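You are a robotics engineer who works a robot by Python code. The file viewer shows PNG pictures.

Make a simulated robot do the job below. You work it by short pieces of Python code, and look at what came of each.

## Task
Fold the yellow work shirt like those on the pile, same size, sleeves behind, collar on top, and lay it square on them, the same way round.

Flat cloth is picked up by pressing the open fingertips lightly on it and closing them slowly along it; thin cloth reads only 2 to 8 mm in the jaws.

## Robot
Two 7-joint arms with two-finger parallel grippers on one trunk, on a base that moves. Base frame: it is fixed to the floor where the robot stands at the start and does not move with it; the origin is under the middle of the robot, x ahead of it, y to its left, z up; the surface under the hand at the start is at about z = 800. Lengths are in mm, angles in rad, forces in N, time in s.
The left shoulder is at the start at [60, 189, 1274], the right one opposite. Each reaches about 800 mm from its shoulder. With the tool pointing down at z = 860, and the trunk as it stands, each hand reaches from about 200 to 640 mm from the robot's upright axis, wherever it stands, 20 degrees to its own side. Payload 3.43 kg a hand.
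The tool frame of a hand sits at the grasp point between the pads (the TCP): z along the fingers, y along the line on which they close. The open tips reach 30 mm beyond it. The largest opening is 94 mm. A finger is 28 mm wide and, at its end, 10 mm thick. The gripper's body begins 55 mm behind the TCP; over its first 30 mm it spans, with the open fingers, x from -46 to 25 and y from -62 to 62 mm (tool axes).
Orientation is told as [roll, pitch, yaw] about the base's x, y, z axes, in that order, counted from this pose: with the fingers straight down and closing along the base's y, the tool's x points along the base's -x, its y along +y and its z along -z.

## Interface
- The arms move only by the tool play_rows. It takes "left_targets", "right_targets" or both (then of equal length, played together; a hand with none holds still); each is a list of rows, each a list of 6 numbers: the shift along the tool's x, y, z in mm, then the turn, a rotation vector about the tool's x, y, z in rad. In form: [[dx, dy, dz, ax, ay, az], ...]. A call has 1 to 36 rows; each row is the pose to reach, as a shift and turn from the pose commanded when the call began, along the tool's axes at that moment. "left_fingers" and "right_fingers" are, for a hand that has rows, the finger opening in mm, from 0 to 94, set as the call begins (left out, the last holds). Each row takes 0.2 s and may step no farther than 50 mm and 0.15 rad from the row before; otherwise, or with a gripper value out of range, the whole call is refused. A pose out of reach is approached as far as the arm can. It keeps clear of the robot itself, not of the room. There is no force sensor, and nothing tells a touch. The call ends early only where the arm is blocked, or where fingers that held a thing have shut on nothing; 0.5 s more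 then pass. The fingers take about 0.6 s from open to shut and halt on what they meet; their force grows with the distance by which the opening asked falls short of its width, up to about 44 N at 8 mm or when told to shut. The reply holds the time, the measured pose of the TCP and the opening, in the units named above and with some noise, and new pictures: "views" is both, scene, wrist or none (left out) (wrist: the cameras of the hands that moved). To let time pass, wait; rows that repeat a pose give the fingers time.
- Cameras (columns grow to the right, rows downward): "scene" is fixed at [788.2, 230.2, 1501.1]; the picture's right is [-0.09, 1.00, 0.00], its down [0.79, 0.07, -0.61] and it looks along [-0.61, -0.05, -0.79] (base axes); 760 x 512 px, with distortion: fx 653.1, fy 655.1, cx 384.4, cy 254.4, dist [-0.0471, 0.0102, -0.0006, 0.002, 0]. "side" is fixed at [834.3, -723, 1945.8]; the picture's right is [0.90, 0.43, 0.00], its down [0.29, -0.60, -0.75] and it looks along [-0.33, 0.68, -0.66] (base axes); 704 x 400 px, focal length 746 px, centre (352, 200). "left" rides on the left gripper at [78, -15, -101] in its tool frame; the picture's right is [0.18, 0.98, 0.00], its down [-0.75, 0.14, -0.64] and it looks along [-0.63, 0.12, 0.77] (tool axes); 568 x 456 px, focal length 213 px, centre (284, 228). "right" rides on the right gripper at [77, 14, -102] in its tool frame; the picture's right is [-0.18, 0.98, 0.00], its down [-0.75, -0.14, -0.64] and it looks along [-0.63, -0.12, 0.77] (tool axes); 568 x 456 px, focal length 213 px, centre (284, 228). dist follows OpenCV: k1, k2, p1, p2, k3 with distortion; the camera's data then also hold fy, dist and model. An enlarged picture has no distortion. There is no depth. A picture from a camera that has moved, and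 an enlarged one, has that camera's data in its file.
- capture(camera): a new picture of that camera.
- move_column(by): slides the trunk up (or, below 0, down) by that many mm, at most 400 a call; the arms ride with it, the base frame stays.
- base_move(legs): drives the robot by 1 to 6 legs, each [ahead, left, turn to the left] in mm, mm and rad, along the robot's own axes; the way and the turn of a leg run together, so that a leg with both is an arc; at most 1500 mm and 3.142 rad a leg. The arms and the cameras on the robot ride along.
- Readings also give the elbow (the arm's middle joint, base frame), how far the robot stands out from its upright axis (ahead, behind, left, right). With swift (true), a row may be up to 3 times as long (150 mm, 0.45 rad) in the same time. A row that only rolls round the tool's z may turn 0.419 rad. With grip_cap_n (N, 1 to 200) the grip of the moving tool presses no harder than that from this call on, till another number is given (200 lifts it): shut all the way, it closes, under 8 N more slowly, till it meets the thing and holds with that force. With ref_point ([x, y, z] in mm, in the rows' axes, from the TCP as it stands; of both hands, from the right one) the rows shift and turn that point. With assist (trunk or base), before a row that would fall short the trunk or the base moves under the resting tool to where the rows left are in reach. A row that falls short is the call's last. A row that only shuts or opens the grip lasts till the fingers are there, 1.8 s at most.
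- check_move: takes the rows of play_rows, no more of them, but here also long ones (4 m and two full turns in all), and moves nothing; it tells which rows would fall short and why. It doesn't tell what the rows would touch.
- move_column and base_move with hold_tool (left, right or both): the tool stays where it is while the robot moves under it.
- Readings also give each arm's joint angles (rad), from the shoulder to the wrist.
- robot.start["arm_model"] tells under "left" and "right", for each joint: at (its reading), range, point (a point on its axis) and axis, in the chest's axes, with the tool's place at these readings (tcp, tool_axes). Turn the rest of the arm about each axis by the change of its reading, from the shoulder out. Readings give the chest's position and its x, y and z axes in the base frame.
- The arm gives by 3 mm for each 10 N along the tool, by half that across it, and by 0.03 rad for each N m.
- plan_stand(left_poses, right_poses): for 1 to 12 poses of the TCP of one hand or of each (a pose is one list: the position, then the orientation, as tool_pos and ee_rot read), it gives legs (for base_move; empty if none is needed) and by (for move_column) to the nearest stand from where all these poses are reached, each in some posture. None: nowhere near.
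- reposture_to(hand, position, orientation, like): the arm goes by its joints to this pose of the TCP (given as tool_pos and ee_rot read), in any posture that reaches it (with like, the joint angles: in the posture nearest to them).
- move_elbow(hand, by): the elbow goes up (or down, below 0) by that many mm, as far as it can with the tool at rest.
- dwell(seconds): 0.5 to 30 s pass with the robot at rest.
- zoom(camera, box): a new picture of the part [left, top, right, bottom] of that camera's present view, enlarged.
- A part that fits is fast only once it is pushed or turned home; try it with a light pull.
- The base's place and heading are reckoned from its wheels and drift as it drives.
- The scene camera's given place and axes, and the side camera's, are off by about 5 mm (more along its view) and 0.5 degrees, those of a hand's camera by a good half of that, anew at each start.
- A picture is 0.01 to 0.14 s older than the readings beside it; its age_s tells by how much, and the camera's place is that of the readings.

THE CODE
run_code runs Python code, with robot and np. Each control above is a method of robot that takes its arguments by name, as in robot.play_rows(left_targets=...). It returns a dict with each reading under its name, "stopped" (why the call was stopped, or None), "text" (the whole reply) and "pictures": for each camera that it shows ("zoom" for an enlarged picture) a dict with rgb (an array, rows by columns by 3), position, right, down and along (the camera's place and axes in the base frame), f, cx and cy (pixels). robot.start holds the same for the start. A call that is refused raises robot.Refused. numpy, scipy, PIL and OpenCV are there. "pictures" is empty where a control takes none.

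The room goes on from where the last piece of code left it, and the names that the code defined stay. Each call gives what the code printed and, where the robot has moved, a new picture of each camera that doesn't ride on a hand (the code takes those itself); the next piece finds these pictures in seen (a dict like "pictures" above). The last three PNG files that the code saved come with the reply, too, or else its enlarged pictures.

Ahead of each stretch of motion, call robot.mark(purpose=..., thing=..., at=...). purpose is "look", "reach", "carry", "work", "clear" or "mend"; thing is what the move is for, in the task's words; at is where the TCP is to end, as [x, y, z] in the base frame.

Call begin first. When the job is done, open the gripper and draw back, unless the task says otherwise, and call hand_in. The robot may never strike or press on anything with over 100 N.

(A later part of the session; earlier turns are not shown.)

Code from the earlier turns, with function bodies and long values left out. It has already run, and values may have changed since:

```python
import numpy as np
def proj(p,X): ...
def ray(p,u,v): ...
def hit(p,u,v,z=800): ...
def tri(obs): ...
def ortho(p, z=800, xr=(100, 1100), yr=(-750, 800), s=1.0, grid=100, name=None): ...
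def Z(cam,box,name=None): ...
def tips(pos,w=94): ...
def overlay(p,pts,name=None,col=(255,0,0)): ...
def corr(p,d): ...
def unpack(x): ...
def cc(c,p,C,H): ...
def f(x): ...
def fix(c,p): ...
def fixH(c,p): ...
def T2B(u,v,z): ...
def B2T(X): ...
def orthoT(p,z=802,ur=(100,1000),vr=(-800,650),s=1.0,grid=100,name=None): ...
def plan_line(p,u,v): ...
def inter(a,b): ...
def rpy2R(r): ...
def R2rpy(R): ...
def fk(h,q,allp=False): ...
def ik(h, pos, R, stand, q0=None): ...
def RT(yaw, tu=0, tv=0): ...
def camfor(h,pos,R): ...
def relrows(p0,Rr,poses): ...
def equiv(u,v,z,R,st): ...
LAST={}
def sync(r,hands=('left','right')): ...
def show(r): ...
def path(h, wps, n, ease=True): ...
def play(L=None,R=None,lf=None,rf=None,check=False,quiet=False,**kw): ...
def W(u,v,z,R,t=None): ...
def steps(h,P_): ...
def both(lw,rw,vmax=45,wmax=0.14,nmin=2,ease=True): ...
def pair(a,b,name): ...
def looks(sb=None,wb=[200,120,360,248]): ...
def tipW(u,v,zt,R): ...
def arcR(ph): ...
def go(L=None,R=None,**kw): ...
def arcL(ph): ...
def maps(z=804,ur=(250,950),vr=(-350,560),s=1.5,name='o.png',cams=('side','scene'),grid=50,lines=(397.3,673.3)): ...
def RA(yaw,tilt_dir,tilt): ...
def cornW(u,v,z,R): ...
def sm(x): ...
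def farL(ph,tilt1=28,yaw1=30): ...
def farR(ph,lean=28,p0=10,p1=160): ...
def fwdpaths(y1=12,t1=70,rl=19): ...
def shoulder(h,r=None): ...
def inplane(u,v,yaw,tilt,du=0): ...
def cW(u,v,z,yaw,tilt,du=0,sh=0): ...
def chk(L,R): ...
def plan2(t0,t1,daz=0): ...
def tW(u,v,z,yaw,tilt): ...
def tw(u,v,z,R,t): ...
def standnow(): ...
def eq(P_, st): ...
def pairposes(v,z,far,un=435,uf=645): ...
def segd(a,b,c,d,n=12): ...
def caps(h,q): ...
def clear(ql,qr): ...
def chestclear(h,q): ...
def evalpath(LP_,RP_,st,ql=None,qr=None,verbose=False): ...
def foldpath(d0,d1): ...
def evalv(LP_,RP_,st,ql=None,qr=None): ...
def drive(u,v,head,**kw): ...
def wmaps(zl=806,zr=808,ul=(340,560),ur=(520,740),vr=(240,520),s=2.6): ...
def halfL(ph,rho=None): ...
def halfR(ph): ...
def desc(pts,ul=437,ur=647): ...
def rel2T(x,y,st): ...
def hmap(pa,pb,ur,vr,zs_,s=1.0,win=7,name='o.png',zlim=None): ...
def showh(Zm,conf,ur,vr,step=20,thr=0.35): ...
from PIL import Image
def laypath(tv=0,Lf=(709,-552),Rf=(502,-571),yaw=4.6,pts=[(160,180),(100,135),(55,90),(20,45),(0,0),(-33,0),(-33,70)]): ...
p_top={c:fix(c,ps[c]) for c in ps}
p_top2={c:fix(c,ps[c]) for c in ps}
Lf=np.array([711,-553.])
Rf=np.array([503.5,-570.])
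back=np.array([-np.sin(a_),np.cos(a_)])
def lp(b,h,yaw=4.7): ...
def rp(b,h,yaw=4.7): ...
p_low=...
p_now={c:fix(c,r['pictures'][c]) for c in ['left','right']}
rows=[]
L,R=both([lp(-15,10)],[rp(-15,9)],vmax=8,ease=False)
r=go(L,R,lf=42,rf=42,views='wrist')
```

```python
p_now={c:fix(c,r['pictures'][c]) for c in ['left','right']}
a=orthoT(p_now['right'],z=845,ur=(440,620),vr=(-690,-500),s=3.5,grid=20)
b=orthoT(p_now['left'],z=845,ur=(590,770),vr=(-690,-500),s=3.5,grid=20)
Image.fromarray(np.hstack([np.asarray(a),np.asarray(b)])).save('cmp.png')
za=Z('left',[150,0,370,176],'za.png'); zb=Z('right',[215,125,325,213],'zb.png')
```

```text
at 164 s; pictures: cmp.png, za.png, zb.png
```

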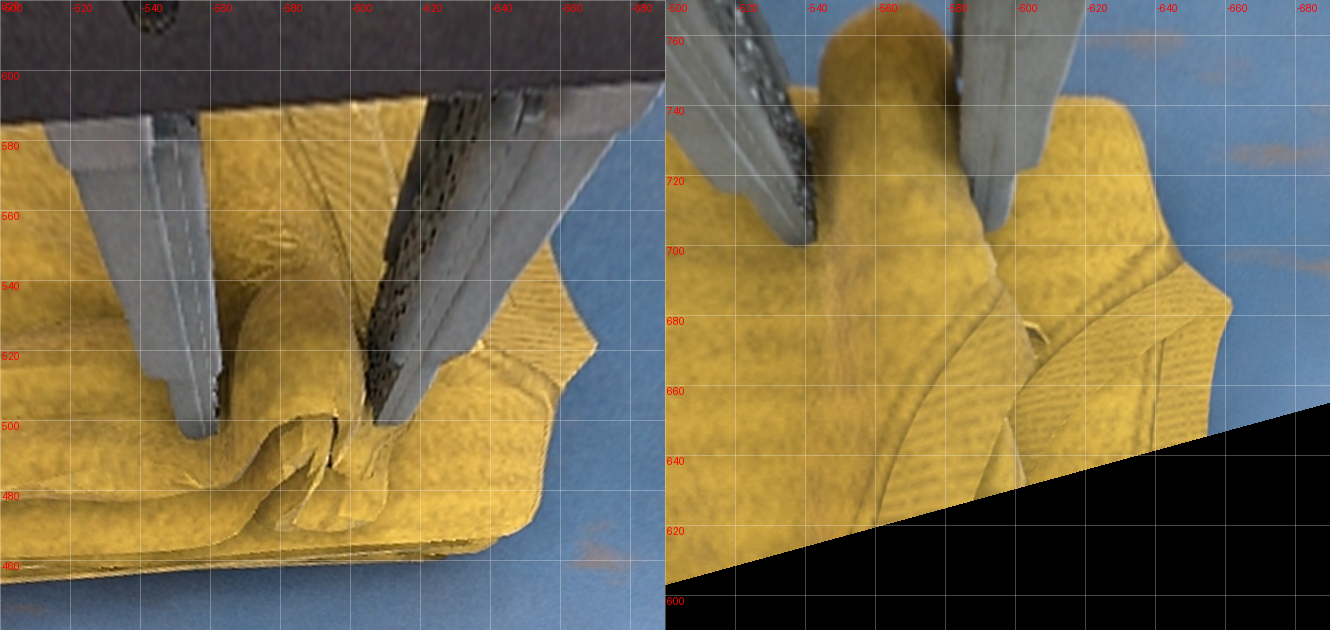

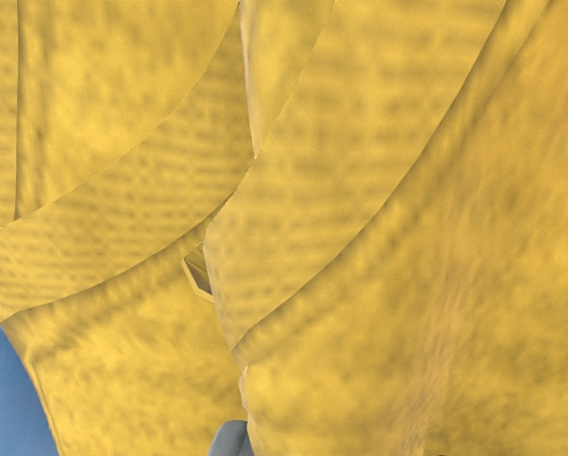

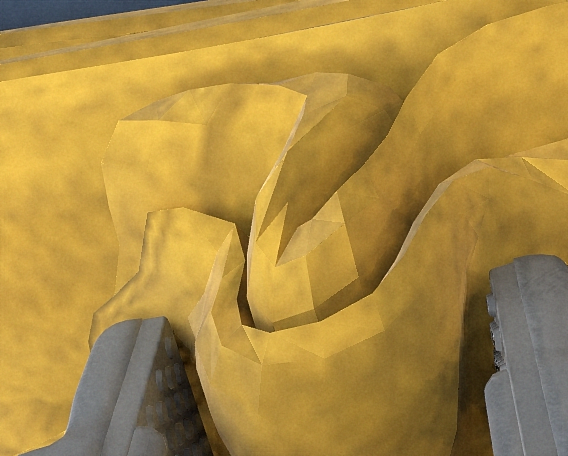

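```python
robot.mark(purpose='mend',thing='yellow work shirt, ridge left by the pinch at the collar end',at=[float(x) for x in rp(5,6)[0]])
R5=RT(4.7,0,5)
def ol(v,z,w=41,R=R5): return tw(711+(-553-v)*0.082,v,z,R,np.array([0,-(w/2+5),30.]))
def orr(v,z,w=42,R=R5): return tw(503.5+(-570-v)*0.082,v,z,R,np.array([0,-(w/2+5),30.]))
print(B2T(ol(-570,845)[0]),B2T(orr(-590,845)[0]))
lw=[ol(-590,857,R=RT(4.7,0,2)),ol(-571,858),ol(-570,847)]
rw=[orr(-608,856,R=RT(4.7,0,2)),orr(-592,857),orr(-591,846)]
evalv(lw,rw,standnow())
L,R=both(lw,rw,vmax=9)
print(len(L))
r=go(L,R,views='wrist')
if r:
    if r['stopped']: sync(r)
    Image.fromarray(np.hstack([r['pictures']['left']['rgb'],r['pictures']['right']['rgb']])).save('w.png')
    za=Z('left',[150,80,350,240],'za.png'); zb=Z('right',[140,90,340,250],'zb.png')
```

```text
[ 712.394      -572.61467228  874.88584094] [ 505.14       -592.61467228  874.88584094]
[ 714 -591  887] err 4 0 clr 42 (5, 4) chest 177 174 [-0.1  1.9 -0.2  0.5 -0.   0.9  0.8] [-0.4  1.3  0.2  1.4  0.1  0.2 -0.3]
[ 712 -574  888] err 2 0 clr 43 (5, 4) chest 180 172 [-0.1  1.9 -0.2  0.6 -0.1  0.9  0.8] [-0.5  1.3  0.3  1.3  0.3  0.3 -0.5]
[ 712 -573  877] err 4 0 clr 42 (5, 4) chest 177 168 [-0.1  1.9 -0.2  0.6 -0.1  0.9  0.8] [-0.5  1.3  0.3  1.3  0.3  0.3 -0.5]
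Traceback (most recent call last):
  File "code121", line 9, in <module>
    L,R=both(lw,rw,vmax=9)
        ~~~~^^^^^^^^^^^^^^
  File "code16", line 9, in both
    L=path('left',lw,n,ease) if lw else None; R=path('right',rw,n,ease) if rw else None
      ~~~~^^^^^^^^^^^^^^^^^^
  File "code14", line 18, in path
    if len(wps[0])>2: ts=np.array([0]+[w[2] for w in wps],float)
                         ~~~~~~~~^^^^^^^^^^^^^^^^^^^^^^^^^^^^^^^
ValueError: setting an array element with a sequence. The requested array has an inhomogeneous shape after 1 dimensions. The detected shape was (4,) + inhomogeneous part.
at 164 s; pictures: none, as the robot has not moved
```

```python
def ptW(u,v,z,R,t): return (T2B(u,v,z)-R@np.array(t,float),R)
def ol(v,z,w=41,R=R5): return ptW(711+(-553-v)*0.082,v,z,R,[0,-(w/2+5),30.])
def orr(v,z,w=42,R=R5): return ptW(503.5+(-570-v)*0.082,v,z,R,[0,-(w/2+5),30.])
print(B2T(ol(-570,845)[0]),B2T(orr(-590,845)[0]))
lw=[ol(-590,857,R=RT(4.7,0,2)),ol(-571,858),ol(-570,847)]
rw=[orr(-608,856,R=RT(4.7,0,2)),orr(-592,857),orr(-591,846)]
st=list(standnow()); st[3]-=85
evalv(lw+[ol(-630,843,94),ol(-640,900,94)],rw+[orr(-650,843,94),orr(-660,900,94)],st)
```

```text
[ 710.30456803 -547.29712783  877.10083907] [ 503.00959878 -566.80070539  877.14427041]
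[ 712 -566  888] err 0 0 clr 45 (5, 4) chest 219 167 [-0.1  1.3  0.1  0.9 -0.   0.8  0.8] [-0.5  1.1  0.2  1.6  0.1  0.3 -0.2]
[ 710 -548  890] err 0 0 clr 45 (5, 4) chest 222 161 [-0.1  1.3  0.1  0.9 -0.1  0.8  0.8] [-0.5  1.   0.2  1.6  0.3  0.3 -0.4]
[ 710 -547  879] err 0 0 clr 45 (5, 4) chest 218 164 [-0.1  1.3  0.1  0.9 -0.1  0.8  0.8] [-0.5  1.1  0.2  1.6  0.3  0.3 -0.4]
[ 713 -581  877] err 0 0 clr 45 (5, 4) chest 205 183 [-0.1  1.5  0.   0.8 -0.1  0.9  0.8] [-0.4  1.1  0.2  1.5  0.3  0.3 -0.5]
[ 714 -591  934] err 2 0 clr 44 (5, 4) chest 227 176 [-0.2  1.5 -0.2  1.  -0.1  0.9  0.8] [-0.4  0.9  0.2  1.6  0.2  0.4 -0.4]
at 164 s; pictures: none, as the robot has not moved
```

```python
r=robot.move_column(by=-85,hold_tool='both')
sync(r); LAST['r']=r; show(r)
L,R=both(lw,rw,vmax=9)
print(len(L))
r=go(L,R,views='wrist')
if r:
    if r['stopped']: sync(r)
    Image.fromarray(np.hstack([r['pictures']['left']['rgb'],r['pictures']['right']['rgb']])).save('w.png')
    za=Z('left',[150,80,350,240],'za.png'); zb=Z('right',[140,90,340,250],'zb.png')
```

```text
t=166.6 stopped=None
 left: T=[ 714.2 -566.6  879.9] err=[0. 0. 0.] rerr=[0. 0. 0.] w=40.3 q=[-0.098, 1.635, 0.002, 0.752, -0.016, 0.754, 0.737]
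 right: T=[ 507.1 -583.7  879. ] err=[0. 0. 0.] rerr=[0. 0. 0.] w=42.2 q=[-0.524, 1.253, 0.251, 1.401, 0.04, 0.223, -0.143]
6
STOPPED time: 167.8
left_tool_pos: [815.6, -380.2, 889.3]
left_ee_rot: [0.081, -0.005, 0.305]
left_grip_width: 39.8
left_joint angles: [-0.098, 1.562, 0.031, 0.833, -0.093, 0.764, 0.794]
left_elbow: [631.2, -313.2, 1277.0]
right_tool_pos: [617.2, -445.6, 888.0]
right_ee_rot: [0.077, -0.011, 0.305]
right_grip_width: 41.8
right_joint angles: [-0.524, 1.199, 0.295, 1.421, 0.332, 0.236, -0.426]
right_elbow: [525.1, -480.0, 1349.0]
left joints allow a turn about the tool's z of: [3.665, -2.094]
right joints allow a turn about the tool's z of: [3.491, -2.618]
trunk travel left (down, up): [-886.0, 104.0]
robot x, y, heading: [226.3, -343.4, -0.32]
stands out: [630.0, 260.0, 260.0, 280.0]
chest position: [228.2, -344.2, 1313.5]
chest axes: [[0.9485, -0.3167, -0.0026], [0.3167, 0.9485, -0.0006], [0.0026, -0.0002, 1.0]]
stopped in row 5 (right hand): the held thing left the tool; the commanded pose is now the measured one
t=167.8 stopped=stopped in row 5 (right hand): the held thing left the tool; the commanded pose is now the measured one
 left: T=[ 711.1 -551.4  889.3] err=[ 0.8 -4.1 10.2] rerr=[-0.006  0.    -0.   ] w=39.8 q=[-0.098, 1.562, 0.031, 0.833, -0.093, 0.764, 0.794]
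 right: T=[ 503.1 -571.3  888. ] err=[ 0.  -3.5  9.9] rerr=[-0.008 -0.007 -0.   ] w=41.8 q=[-0.524, 1.199, 0.295, 1.421, 0.332, 0.236, -0.426]
at 168 s; pictures: scene, side, w.png, za.png, zb.png
```

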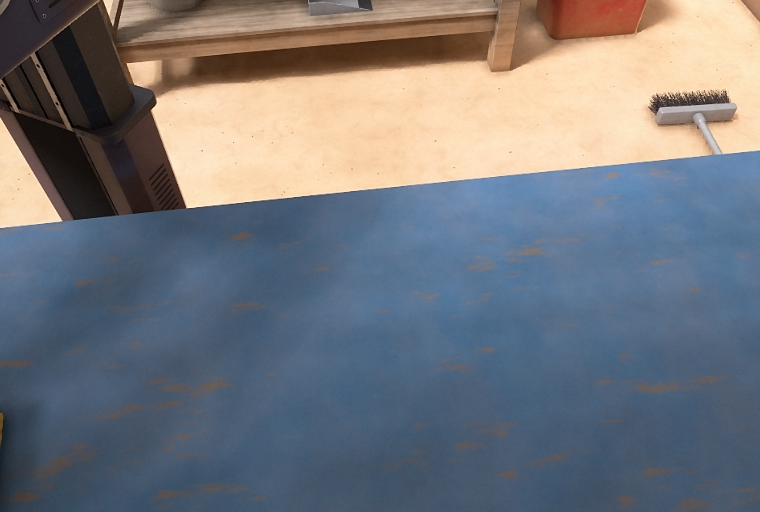

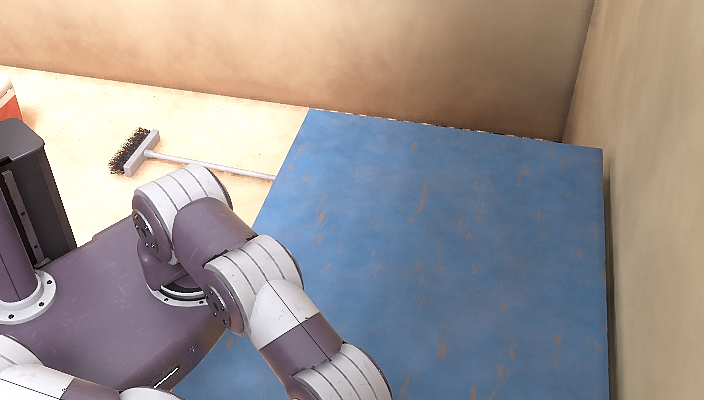

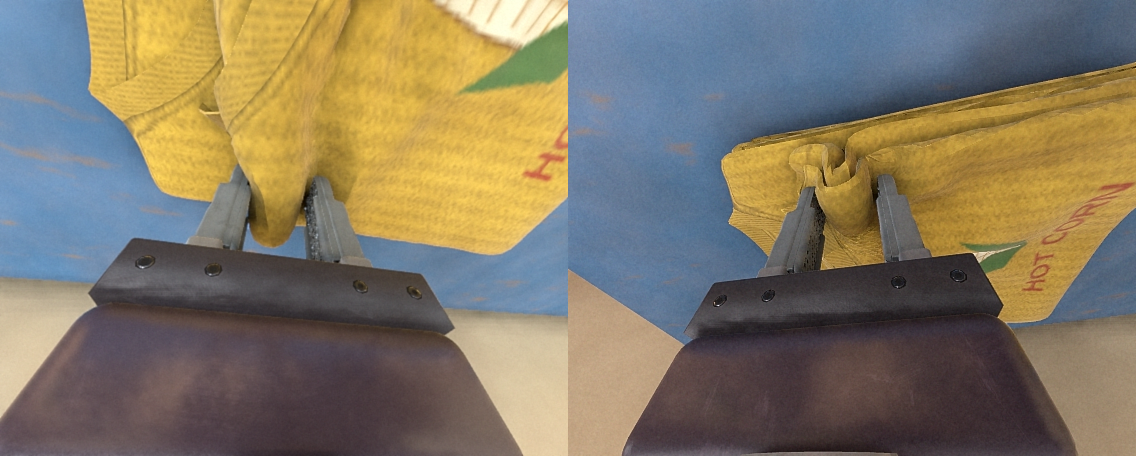

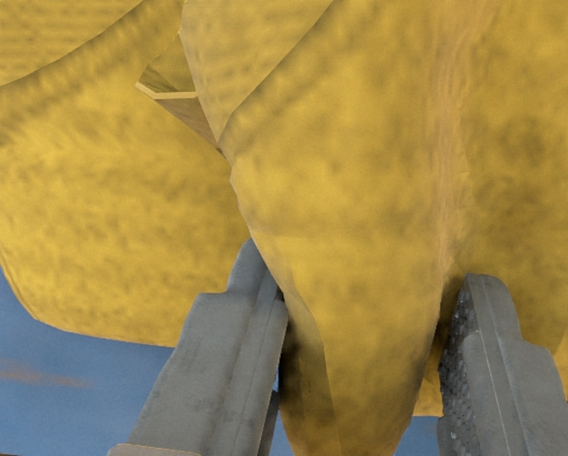

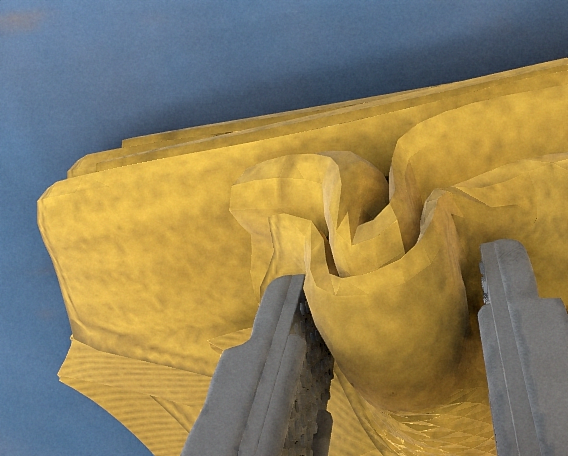

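```python
print(r['text'][-300:])
L,R=both(None,[orr(-594,843,46)],vmax=7)
print(len(R))
r=go(None,R,rf=46,grip_cap_n=200,views='wrist')
if r:
    if r['stopped']: sync(r)
    zb=Z('right',[140,90,340,250],'zb.png')
```

```text
[226.3, -343.4, -0.32]
stands out: [630.0, 260.0, 260.0, 280.0]
chest position: [228.2, -344.2, 1313.5]
chest axes: [[0.9485, -0.3167, -0.0026], [0.3167, 0.9485, -0.0006], [0.0026, -0.0002, 1.0]]
stopped in row 5 (right hand): the held thing left the tool; the commanded pose is now the measured one
2
t=168.8 stopped=None
 left: T=[ 711.2 -551.2  889.5] err=[0.1 0.3 0.2] rerr=[-0.     0.001 -0.   ] w=39.8 q=[-0.096, 1.567, 0.028, 0.826, -0.091, 0.771, 0.791]
 right: T=[ 503.5 -569.4  878.4] err=[ 0.3 -0.6  3.1] rerr=[-0.004 -0.006 -0.   ] w=46.0 q=[-0.527, 1.227, 0.3, 1.389, 0.358, 0.232, -0.45]
at 169 s; pictures: scene, side, zb.png
```

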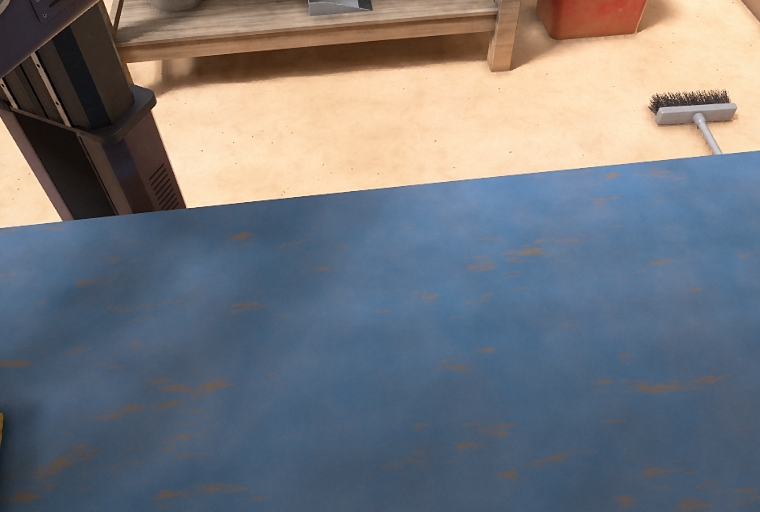

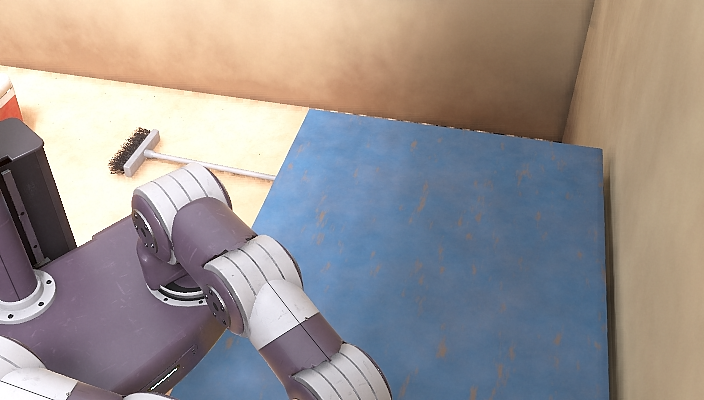

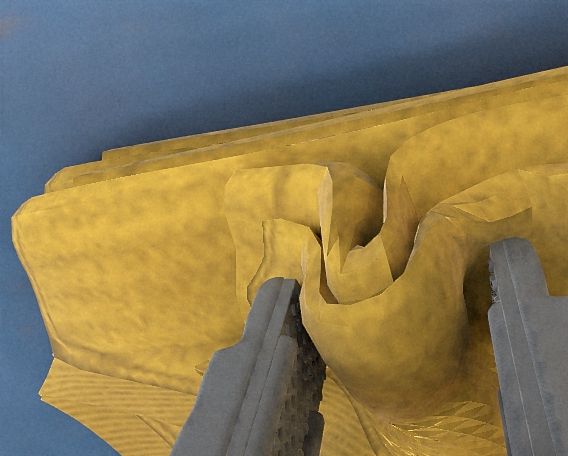

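```python
L,R=both(None,[orr(-619,843,70)],vmax=5,ease=False)
print(len(R))
r=go(None,R,rf=70,views='wrist')
if r:
    if r['stopped']: sync(r)
    zb=Z('right',[140,90,340,250],'zb.png'); za=Z('left',[100,0,400,240],'za.png')
```

```text
3
t=169.7 stopped=None
 left: T=[ 711.1 -551.4  889.3] err=[0. 0. 0.] rerr=[-0.002  0.003 -0.   ] w=39.8 q=[-0.098, 1.567, 0.028, 0.826, -0.089, 0.773, 0.791]
 right: T=[ 504.5 -581.4  877. ] err=[0.3 0.5 0.6] rerr=[-0.004  0.003 -0.   ] w=70.0 q=[-0.496, 1.237, 0.293, 1.375, 0.337, 0.255, -0.459]
at 170 s; pictures: scene, side, zb.png, za.png
```

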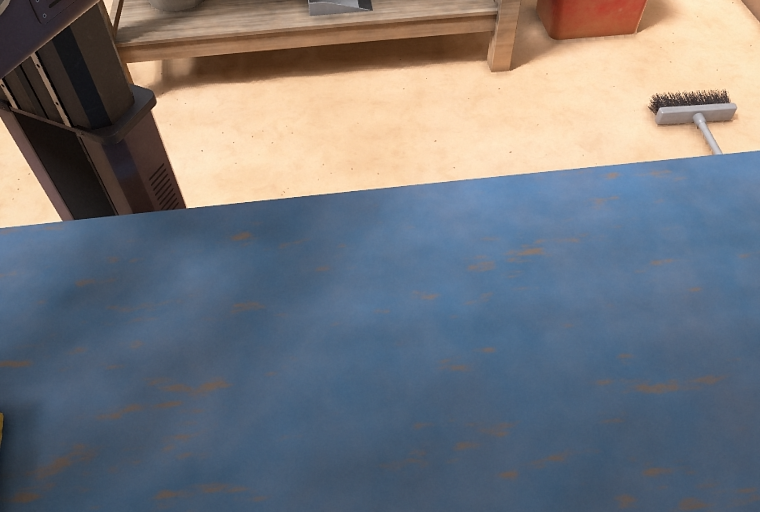

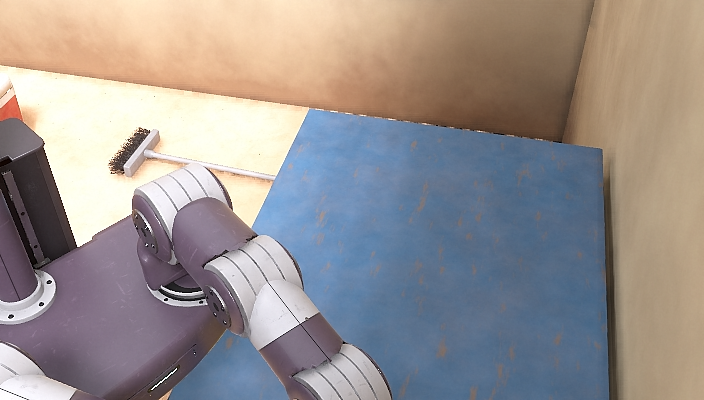

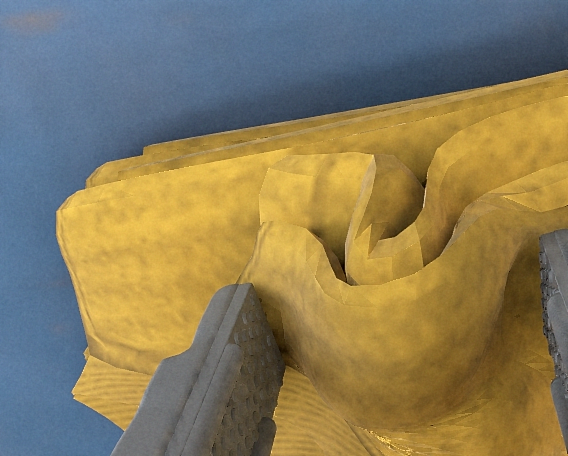

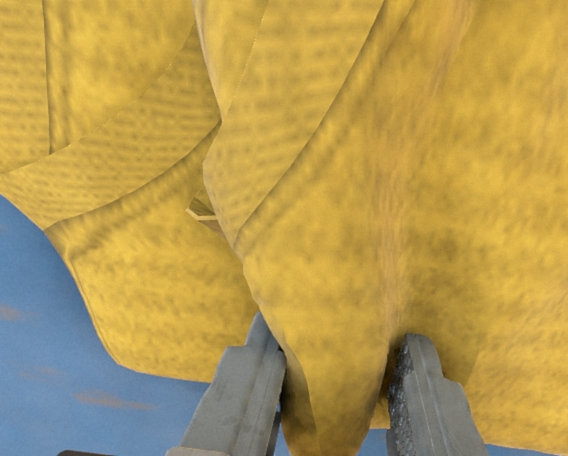

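```python
def lq(b,z,tv=0,yaw=4.7): return tipW(*(Lf+back*b),z,RT(yaw,0,tv))
def rq(b,z,tv=0,yaw=4.7): return tipW(*(Rf+back*b),z,RT(yaw,0,tv))
s0=list(standnow()); print(s0)
for dz,tv in [(0,-20),(-40,-15),(-75,-15),(-75,-10)]:
    st=list(s0); st[3]+=dz; print('chest',st[3],tv)
    pts=[(0,853,0),(-40,866,tv/2),(-92,864,tv),(-92,915,tv),(0,925,0),(120,900,0),(135,850,0),(215,862,0),(225,910,0)]
    evalv([lq(*p) for p in pts],[rq(*p) for p in pts],st)
```

```text
[np.float64(144.61869964658587), np.float64(-384.9051983443853), np.float64(-31.02005788516018), 1313.5]
chest 1313.5 -20
[ 711 -553  883] err 0 0 clr 45 (5, 4) chest 202 158 [-0.1  1.6  0.   0.8  0.   0.7  0.7] [-0.6  1.2  0.3  1.4 -0.   0.2 -0.1]
[ 714 -588  896] err 0 0 clr 45 (5, 4) chest 204 154 [-0.1  1.5  0.1  0.8  0.3  0.6  0.5] [-0.6  1.1  0.5  1.3 -0.6  0.3  0.5]
[ 719 -634  892] err 0 0 clr 45 (5, 4) chest 193 152 [-0.1  1.6  0.   0.7  0.5  0.6  0.3] [-0.5  1.1  0.6  1.1 -0.9  0.5  0.7]
[ 719 -634  943] err 0 0 clr 45 (5, 4) chest 213 166 [-0.1  1.4  0.1  0.9  0.5  0.6  0.3] [-0.5  1.   0.6  1.3 -0.8  0.5  0.7]
[ 711 -553  955] err 0 0 clr 45 (5, 4) chest 227 157 [-0.1  1.3  0.1  1.   0.   0.7  0.7] [-0.6  0.9  0.6  1.3 -0.   0.4 -0.1]
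[ 701 -433  930] err 0 0 clr 45 (5, 4) chest 242 105 [0.1 1.1 0.3 1.3 0.  0.4 0.5] [-0.9  1.   0.6  1.2 -0.   0.4  0.2]
[ 700 -418  880] err 0 0 clr 45 (5, 4) chest 227 85 [0.2 1.3 0.3 1.2 0.  0.4 0.5] [-0.9  1.1  0.6  1.1  0.   0.3  0.3]
[ 693 -339  892] err 0 0 clr 45 (5, 4) chest 231 50 [0.3 1.2 0.4 1.3 0.  0.3 0.3] [-1.1  1.2  0.5  1.   0.   0.4  0.4]
[ 693 -329  940] err 0 0 clr 45 (5, 4) chest 240 61 [0.4 1.  0.4 1.5 0.  0.3 0.3] [-1.1  1.   0.5  1.1  0.   0.5  0.5]
chest 1273.5 -15
[ 711 -553  883] err 0 0 clr 45 (5, 4) chest 217 167 [-0.1  1.4  0.1  1.   0.   0.7  0.7] [-0.6  1.1  0.3  1.5 -0.   0.3 -0.1]
[ 714 -589  896] err 0 0 clr 45 (5, 4) chest 217 171 [-0.1  1.4  0.1  0.9  0.2  0.7  0.6] [-0.5  1.   0.4  1.4 -0.4  0.3  0.3]
[ 719 -637  893] err 0 0 clr 45 (5, 4) chest 205 176 [-0.1  1.5  0.   0.8  0.3  0.7  0.5] [-0.5  1.   0.5  1.3 -0.7  0.4  0.5]
[ 719 -637  944] err 0 0 clr 45 (5, 4) chest 224 187 [-0.1  1.4  0.   0.9  0.3  0.7  0.5] [-0.5  0.9  0.4  1.4 -0.7  0.4  0.5]
[ 711 -553  955] err 0 0 clr 45 (5, 4) chest 242 147 [-0.1  1.2  0.1  1.1  0.   0.7  0.7] [-0.6  0.8  0.5  1.5 -0.   0.4 -0.1]
[ 701 -433  930] err 0 0 clr 45 (5, 4) chest 256 90 [0.1 1.  0.2 1.4 0.  0.4 0.5] [-0.9  0.9  0.5  1.4 -0.   0.4  0.2]
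[ 700 -418  880] err 0 0 clr 45 (5, 4) chest 242 98 [0.2 1.2 0.3 1.3 0.  0.4 0.5] [-0.9  1.1  0.4  1.3  0.   0.3  0.3]
[ 693 -339  892] err 0 0 clr 45 (5, 4) chest 242 65 [0.3 1.1 0.3 1.5 0.  0.3 0.3] [-1.1  1.1  0.4  1.2  0.   0.4  0.4]
[ 693 -329  940] err 0 0 clr 39 (1, 3) chest 244 42 [0.4 0.9 0.3 1.6 0.  0.3 0.3] [-1.1  1.   0.4  1.3  0.   0.5  0.5]
chest 1238.5 -15
[ 711 -553  883] err 0 0 clr 45 (5, 4) chest 230 156 [-0.1  1.3  0.1  1.1  0.   0.7  0.7] [-0.6  1.   0.3  1.6 -0.   0.3 -0.1]
[ 714 -589  896] err 0 0 clr 45 (5, 4) chest 230 167 [-0.1  1.3  0.1  1.   0.2  0.7  0.6] [-0.5  0.9  0.4  1.5 -0.4  0.4  0.3]
[ 719 -637  893] err 0 0 clr 45 (5, 4) chest 219 186 [-0.1  1.4  0.   0.9  0.3  0.7  0.5] [-0.5  0.9  0.4  1.4 -0.7  0.4  0.5]
[ 719 -637  944] err 0 0 clr 45 (5, 4) chest 236 183 [-0.1  1.3  0.   1.   0.3  0.7  0.5] [-0.5  0.8  0.4  1.5 -0.6  0.5  0.4]
[ 711 -553  955] err 0 0 clr 45 (5, 4) chest 254 145 [-0.1  1.1  0.1  1.2  0.   0.8  0.7] [-0.6  0.7  0.4  1.6 -0.   0.4 -0.1]
[ 701 -433  930] err 0 0 clr 45 (5, 4) chest 267 80 [0.1 1.  0.2 1.5 0.  0.5 0.5] [-0.9  0.8  0.4  1.5 -0.   0.4  0.2]
[ 700 -418  880] err 0 0 clr 45 (5, 4) chest 253 90 [0.2 1.1 0.3 1.4 0.  0.4 0.5] [-0.9  1.   0.4  1.4  0.   0.4  0.3]
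[ 693 -339  892] err 0 0 clr 43 (1, 3) chest 249 53 [0.3 1.  0.3 1.5 0.  0.3 0.3] [-1.1  1.   0.3  1.3  0.   0.5  0.4]
[ 693 -329  940] err 0 0 clr 36 (1, 3) chest 241 30 [0.4 0.8 0.3 1.6 0.  0.4 0.3] [-1.1  0.9  0.3  1.4  0.   0.5  0.5]
chest 1238.5 -10
[ 711 -553  883] err 0 0 clr 45 (5, 4) chest 230 156 [-0.1  1.3  0.1  1.1  0.   0.7  0.7] [-0.6  1.   0.3  1.6 -0.   0.3 -0.1]
[ 714 -590  896] err 0 0 clr 45 (5, 4) chest 227 169 [-0.1  1.3  0.   1.   0.1  0.7  0.6] [-0.5  1.   0.3  1.6 -0.3  0.3  0.1]
[ 719 -639  894] err 0 0 clr 45 (5, 4) chest 212 196 [-0.1  1.5 -0.   0.8  0.2  0.8  0.6] [-0.4  1.   0.3  1.5 -0.5  0.4  0.3]
[ 719 -639  945] err 0 0 clr 45 (5, 4) chest 230 190 [-0.1  1.3 -0.   0.9  0.2  0.8  0.6] [-0.4  0.8  0.3  1.6 -0.4  0.4  0.2]
[ 711 -553  955] err 0 0 clr 45 (5, 4) chest 254 145 [-0.1  1.1  0.1  1.2  0.   0.8  0.7] [-0.6  0.8  0.3  1.6 -0.   0.4 -0.1]
[ 701 -433  930] err 0 0 clr 45 (5, 4) chest 267 80 [0.1 1.  0.2 1.5 0.  0.5 0.5] [-0.9  0.9  0.3  1.6 -0.   0.4  0.2]
[ 700 -418  880] err 0 0 clr 45 (5, 4) chest 254 90 [0.2 1.1 0.2 1.4 0.  0.4 0.5] [-0.9  1.   0.3  1.5  0.   0.3  0.3]
[ 693 -339  892] err 0 0 clr 41 (1, 3) chest 249 53 [0.3 1.  0.3 1.6 0.  0.3 0.3] [-1.1  1.   0.3  1.4  0.   0.4  0.4]
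[ 693 -329  940] err 0 0 clr 35 (1, 3) chest 241 30 [0.4 0.8 0.3 1.7 0.  0.4 0.3] [-1.1  0.9  0.3  1.4  0.   0.5  0.5]
at 170 s; pictures: none, as the robot has not moved
```

```python
robot.mark(purpose='mend',thing='yellow work shirt, ridge drawn past the pile edge so it can open',at=[float(x) for x in rq(-92,864,-20)[0]])
L,R=both([lq(-3,852)],[rq(-9,850)],vmax=4,wmax=0.03,nmin=4)
print(len(L))
r=go(L,R,lf=0,rf=0,grip_cap_n=40,views='wrist')
if r:
    if r['stopped']: sync(r)
    Image.fromarray(np.hstack([r['pictures']['left']['rgb'],r['pictures']['right']['rgb']])).save('w.png')
    za=Z('left',[150,80,350,240],'za.png'); zb=Z('right',[160,90,360,250],'zb.png')
```

```text
4
t=171.7 stopped=None
 left: T=[ 711.7 -553.7  886.4] err=[0.5 2.3 4.4] rerr=[ 0.008 -0.001 -0.001] w=14.1 q=[-0.08, 1.546, 0.052, 0.855, -0.014, 0.691, 0.716]
 right: T=[ 504.8 -577.2  882. ] err=[0.5 1.8 2. ] rerr=[-0.001 -0.004  0.006] w=14.5 q=[-0.545, 1.243, 0.248, 1.421, 0.0, 0.225, -0.087]
at 172 s; pictures: scene, side, w.png, za.png, zb.png
```

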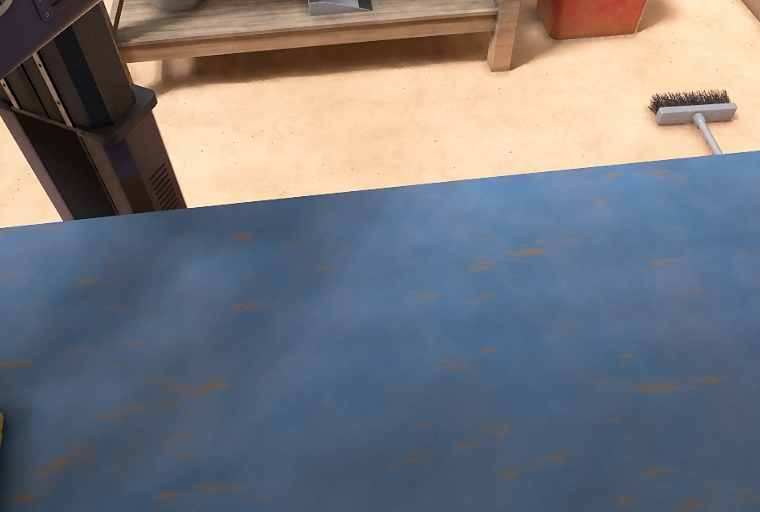

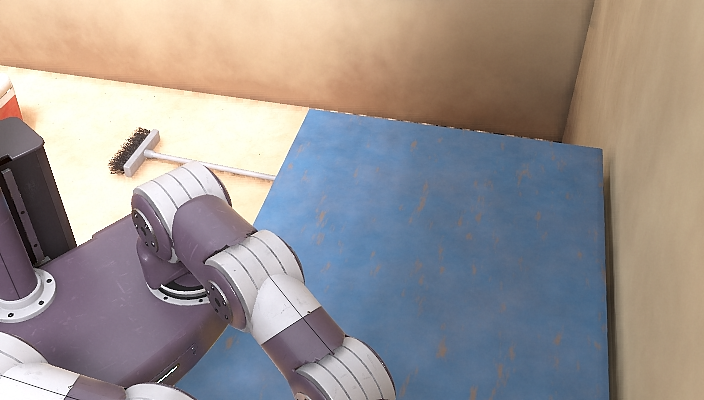

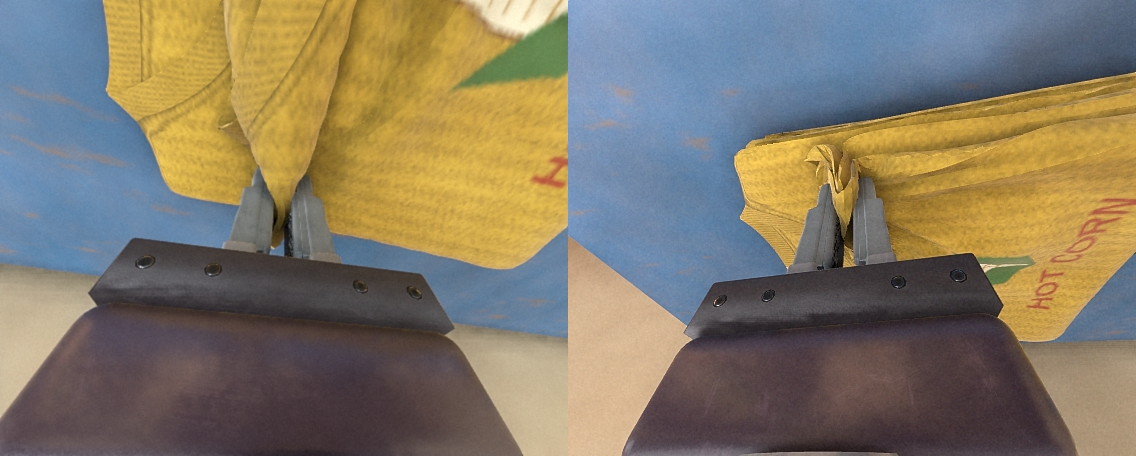

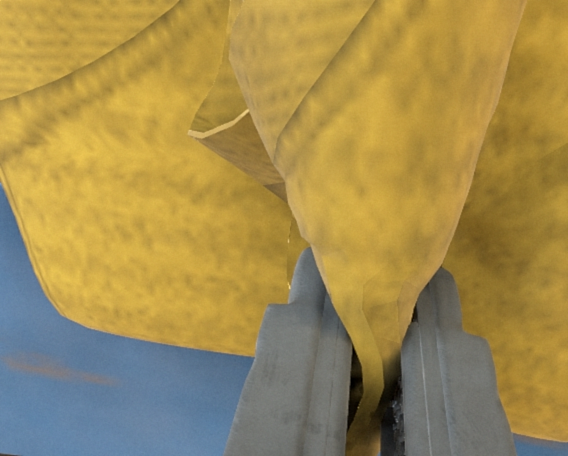

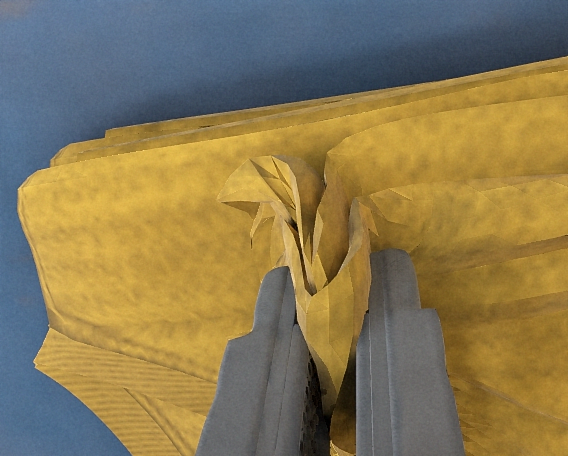

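```python
lw=[lq(-6,868,-3),lq(-45,874,-12),lq(-88,870,-20)]
rw=[rq(-12,866,-3),rq(-51,873,-12),rq(-94,869,-20)]
L,R=both(lw,rw,vmax=16,wmax=0.06)
print(len(L))
r=go(L,R,views='wrist')
if r:
    if r['stopped']: sync(r)
    Image.fromarray(np.hstack([r['pictures']['left']['rgb'],r['pictures']['right']['rgb']])).save('w.png')
    za=Z('left',[150,80,350,240],'za.png'); zb=Z('right',[160,90,360,250],'zb.png')
```

```text
8
t=173.7 stopped=None
 left: T=[ 718.1 -630.4  899.5] err=[-0.1  0.1  1.3] rerr=[ 0.002 -0.001 -0.002] w=13.0 q=[-0.08, 1.555, 0.073, 0.78, 0.52, 0.585, 0.288]
 right: T=[ 511.9 -653.9  897.7] err=[ 0.7 -0.4  0.5] rerr=[ 0.002 -0.001  0.002] w=13.9 q=[-0.532, 1.148, 0.438, 1.271, -0.927, 0.44, 0.777]
at 174 s; pictures: scene, side, w.png, za.png, zb.png
```

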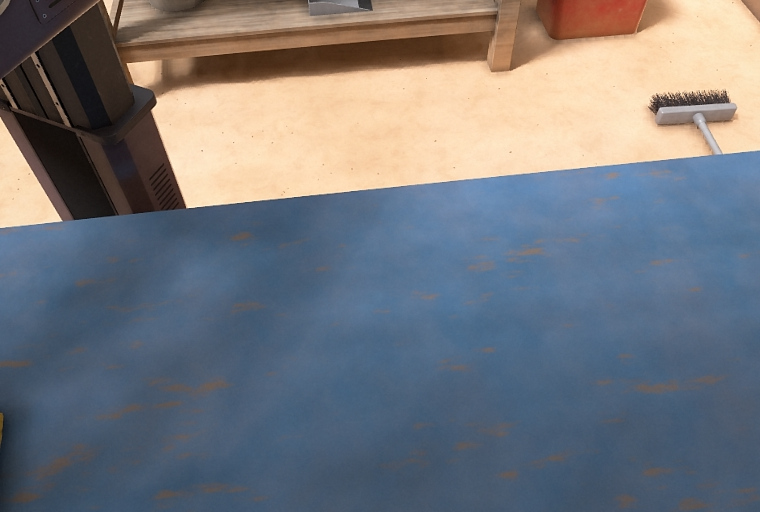

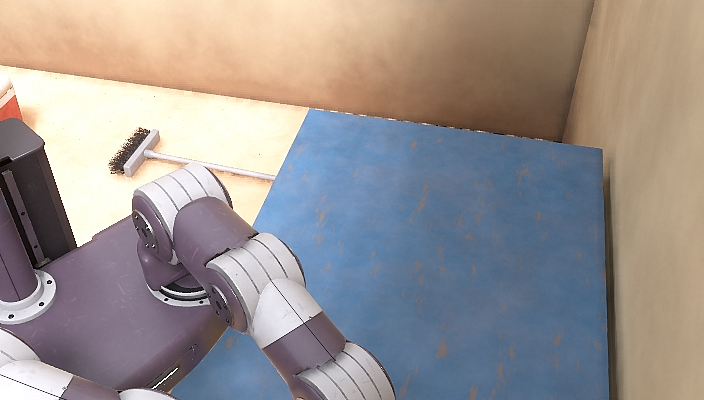

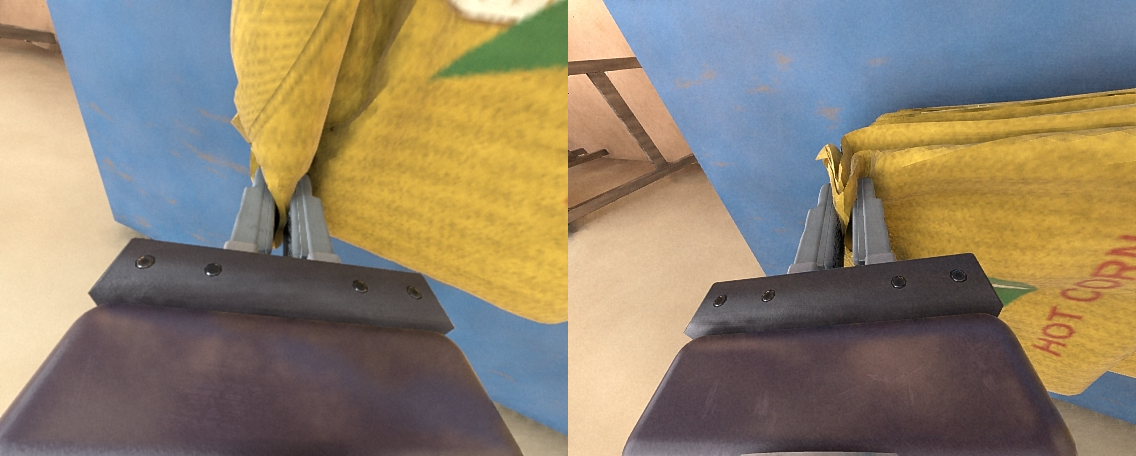

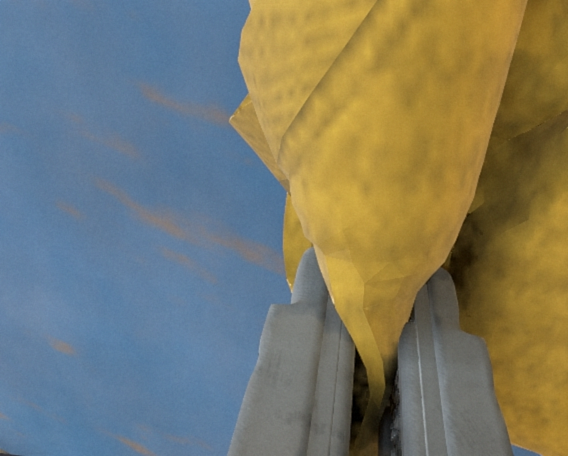

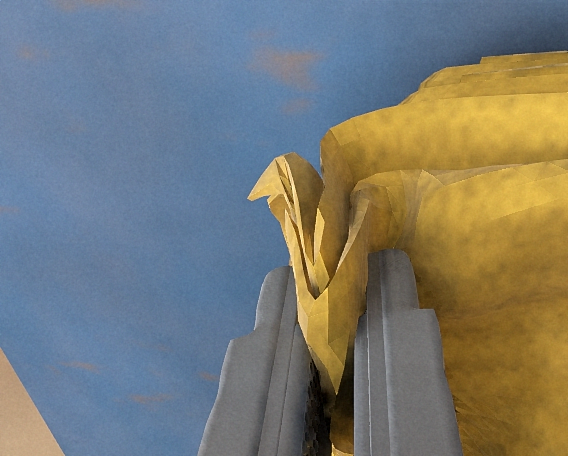

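```python
lw=[lq(-90,895,-19),lq(-70,935,-14)]
rw=[rq(-96,894,-19),rq(-76,935,-14)]
L,R=both(lw,rw,vmax=18,wmax=0.06)
print(len(L))
r=go(L,R,lf=64,rf=64,grip_cap_n=200,views='wrist')
if r:
    if r['stopped']: sync(r)
    Image.fromarray(np.hstack([r['pictures']['left']['rgb'],r['pictures']['right']['rgb']])).save('w.png')
    za=Z('left',[130,20,410,244],'za.png'); zb=Z('right',[160,70,400,262],'zb.png')
```

```text
5
t=175.5 stopped=None
 left: T=[ 716.5 -615.   964.9] err=[-0.2  0.5  0.8] rerr=[ 0.001 -0.003 -0.001] w=63.6 q=[-0.089, 1.319, 0.099, 0.986, 0.339, 0.614, 0.45]
 right: T=[ 510.3 -638.8  964.6] err=[ 0.6 -0.4  0.5] rerr=[-0.001  0.001  0.001] w=64.2 q=[-0.52, 0.956, 0.372, 1.489, -0.677, 0.398, 0.529]
at 176 s; pictures: scene, side, w.png, za.png, zb.png
```

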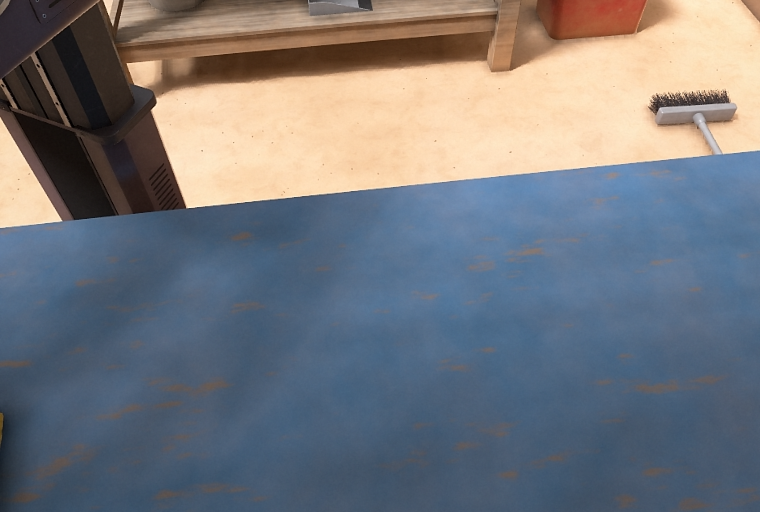

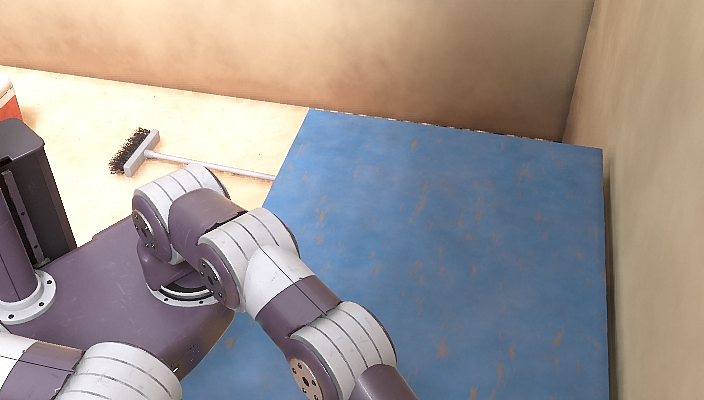

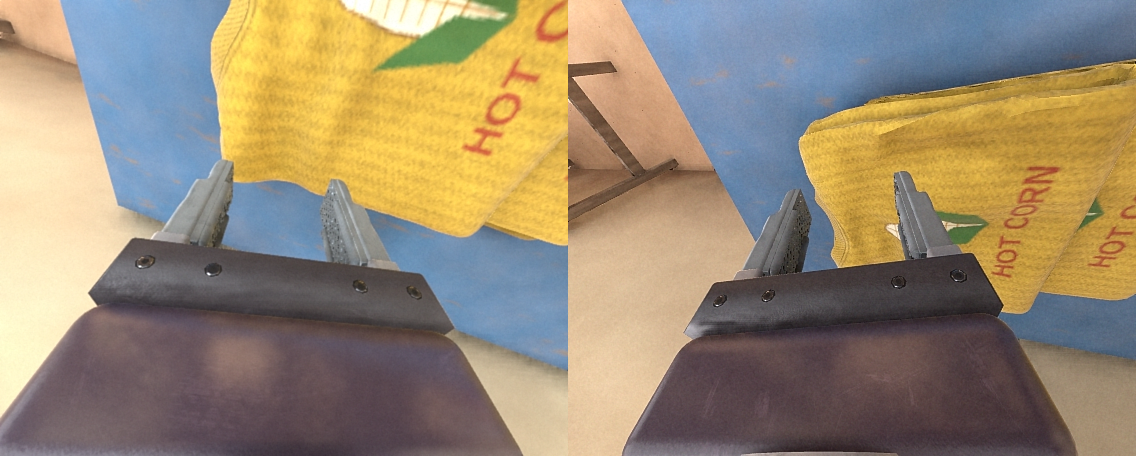

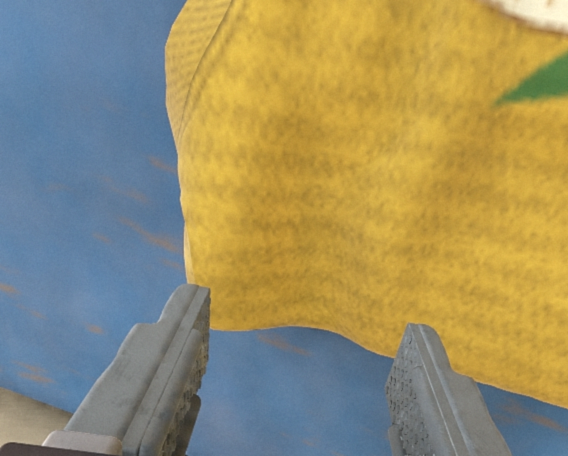

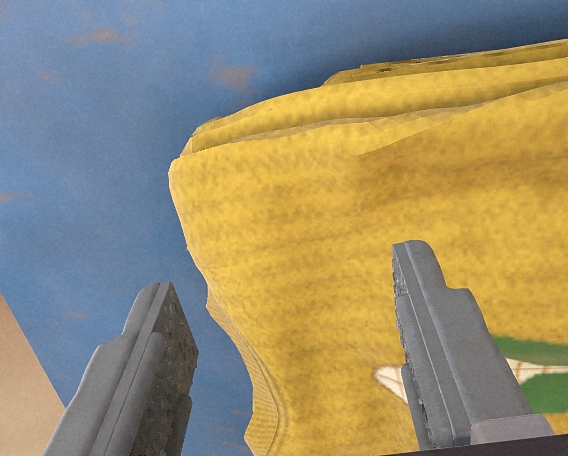

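```python
p_rel={c:fix(c,r['pictures'][c]) for c in ['left','right']}
for c in p_rel: print(c,B2T(np.array(p_rel[c]['position'])).round())
for z,nm in ((840,'m840.png'),(862,'m862.png')):
    a=orthoT(p_rel['right'],z=z,ur=(400,800),vr=(-780,-280),s=1.5,grid=50)
    b=orthoT(p_rel['left'],z=z,ur=(400,800),vr=(-780,-280),s=1.5,grid=50)
    Image.fromarray(np.hstack([np.asarray(a),np.asarray(b)])).save(nm)
zb=Z('right',[215,80,335,176],'zb.png')
```

```text
left [ 645. -608. 1066.]
right [ 430. -605. 1062.]
at 176 s; pictures: m840.png, m862.png, zb.png
```

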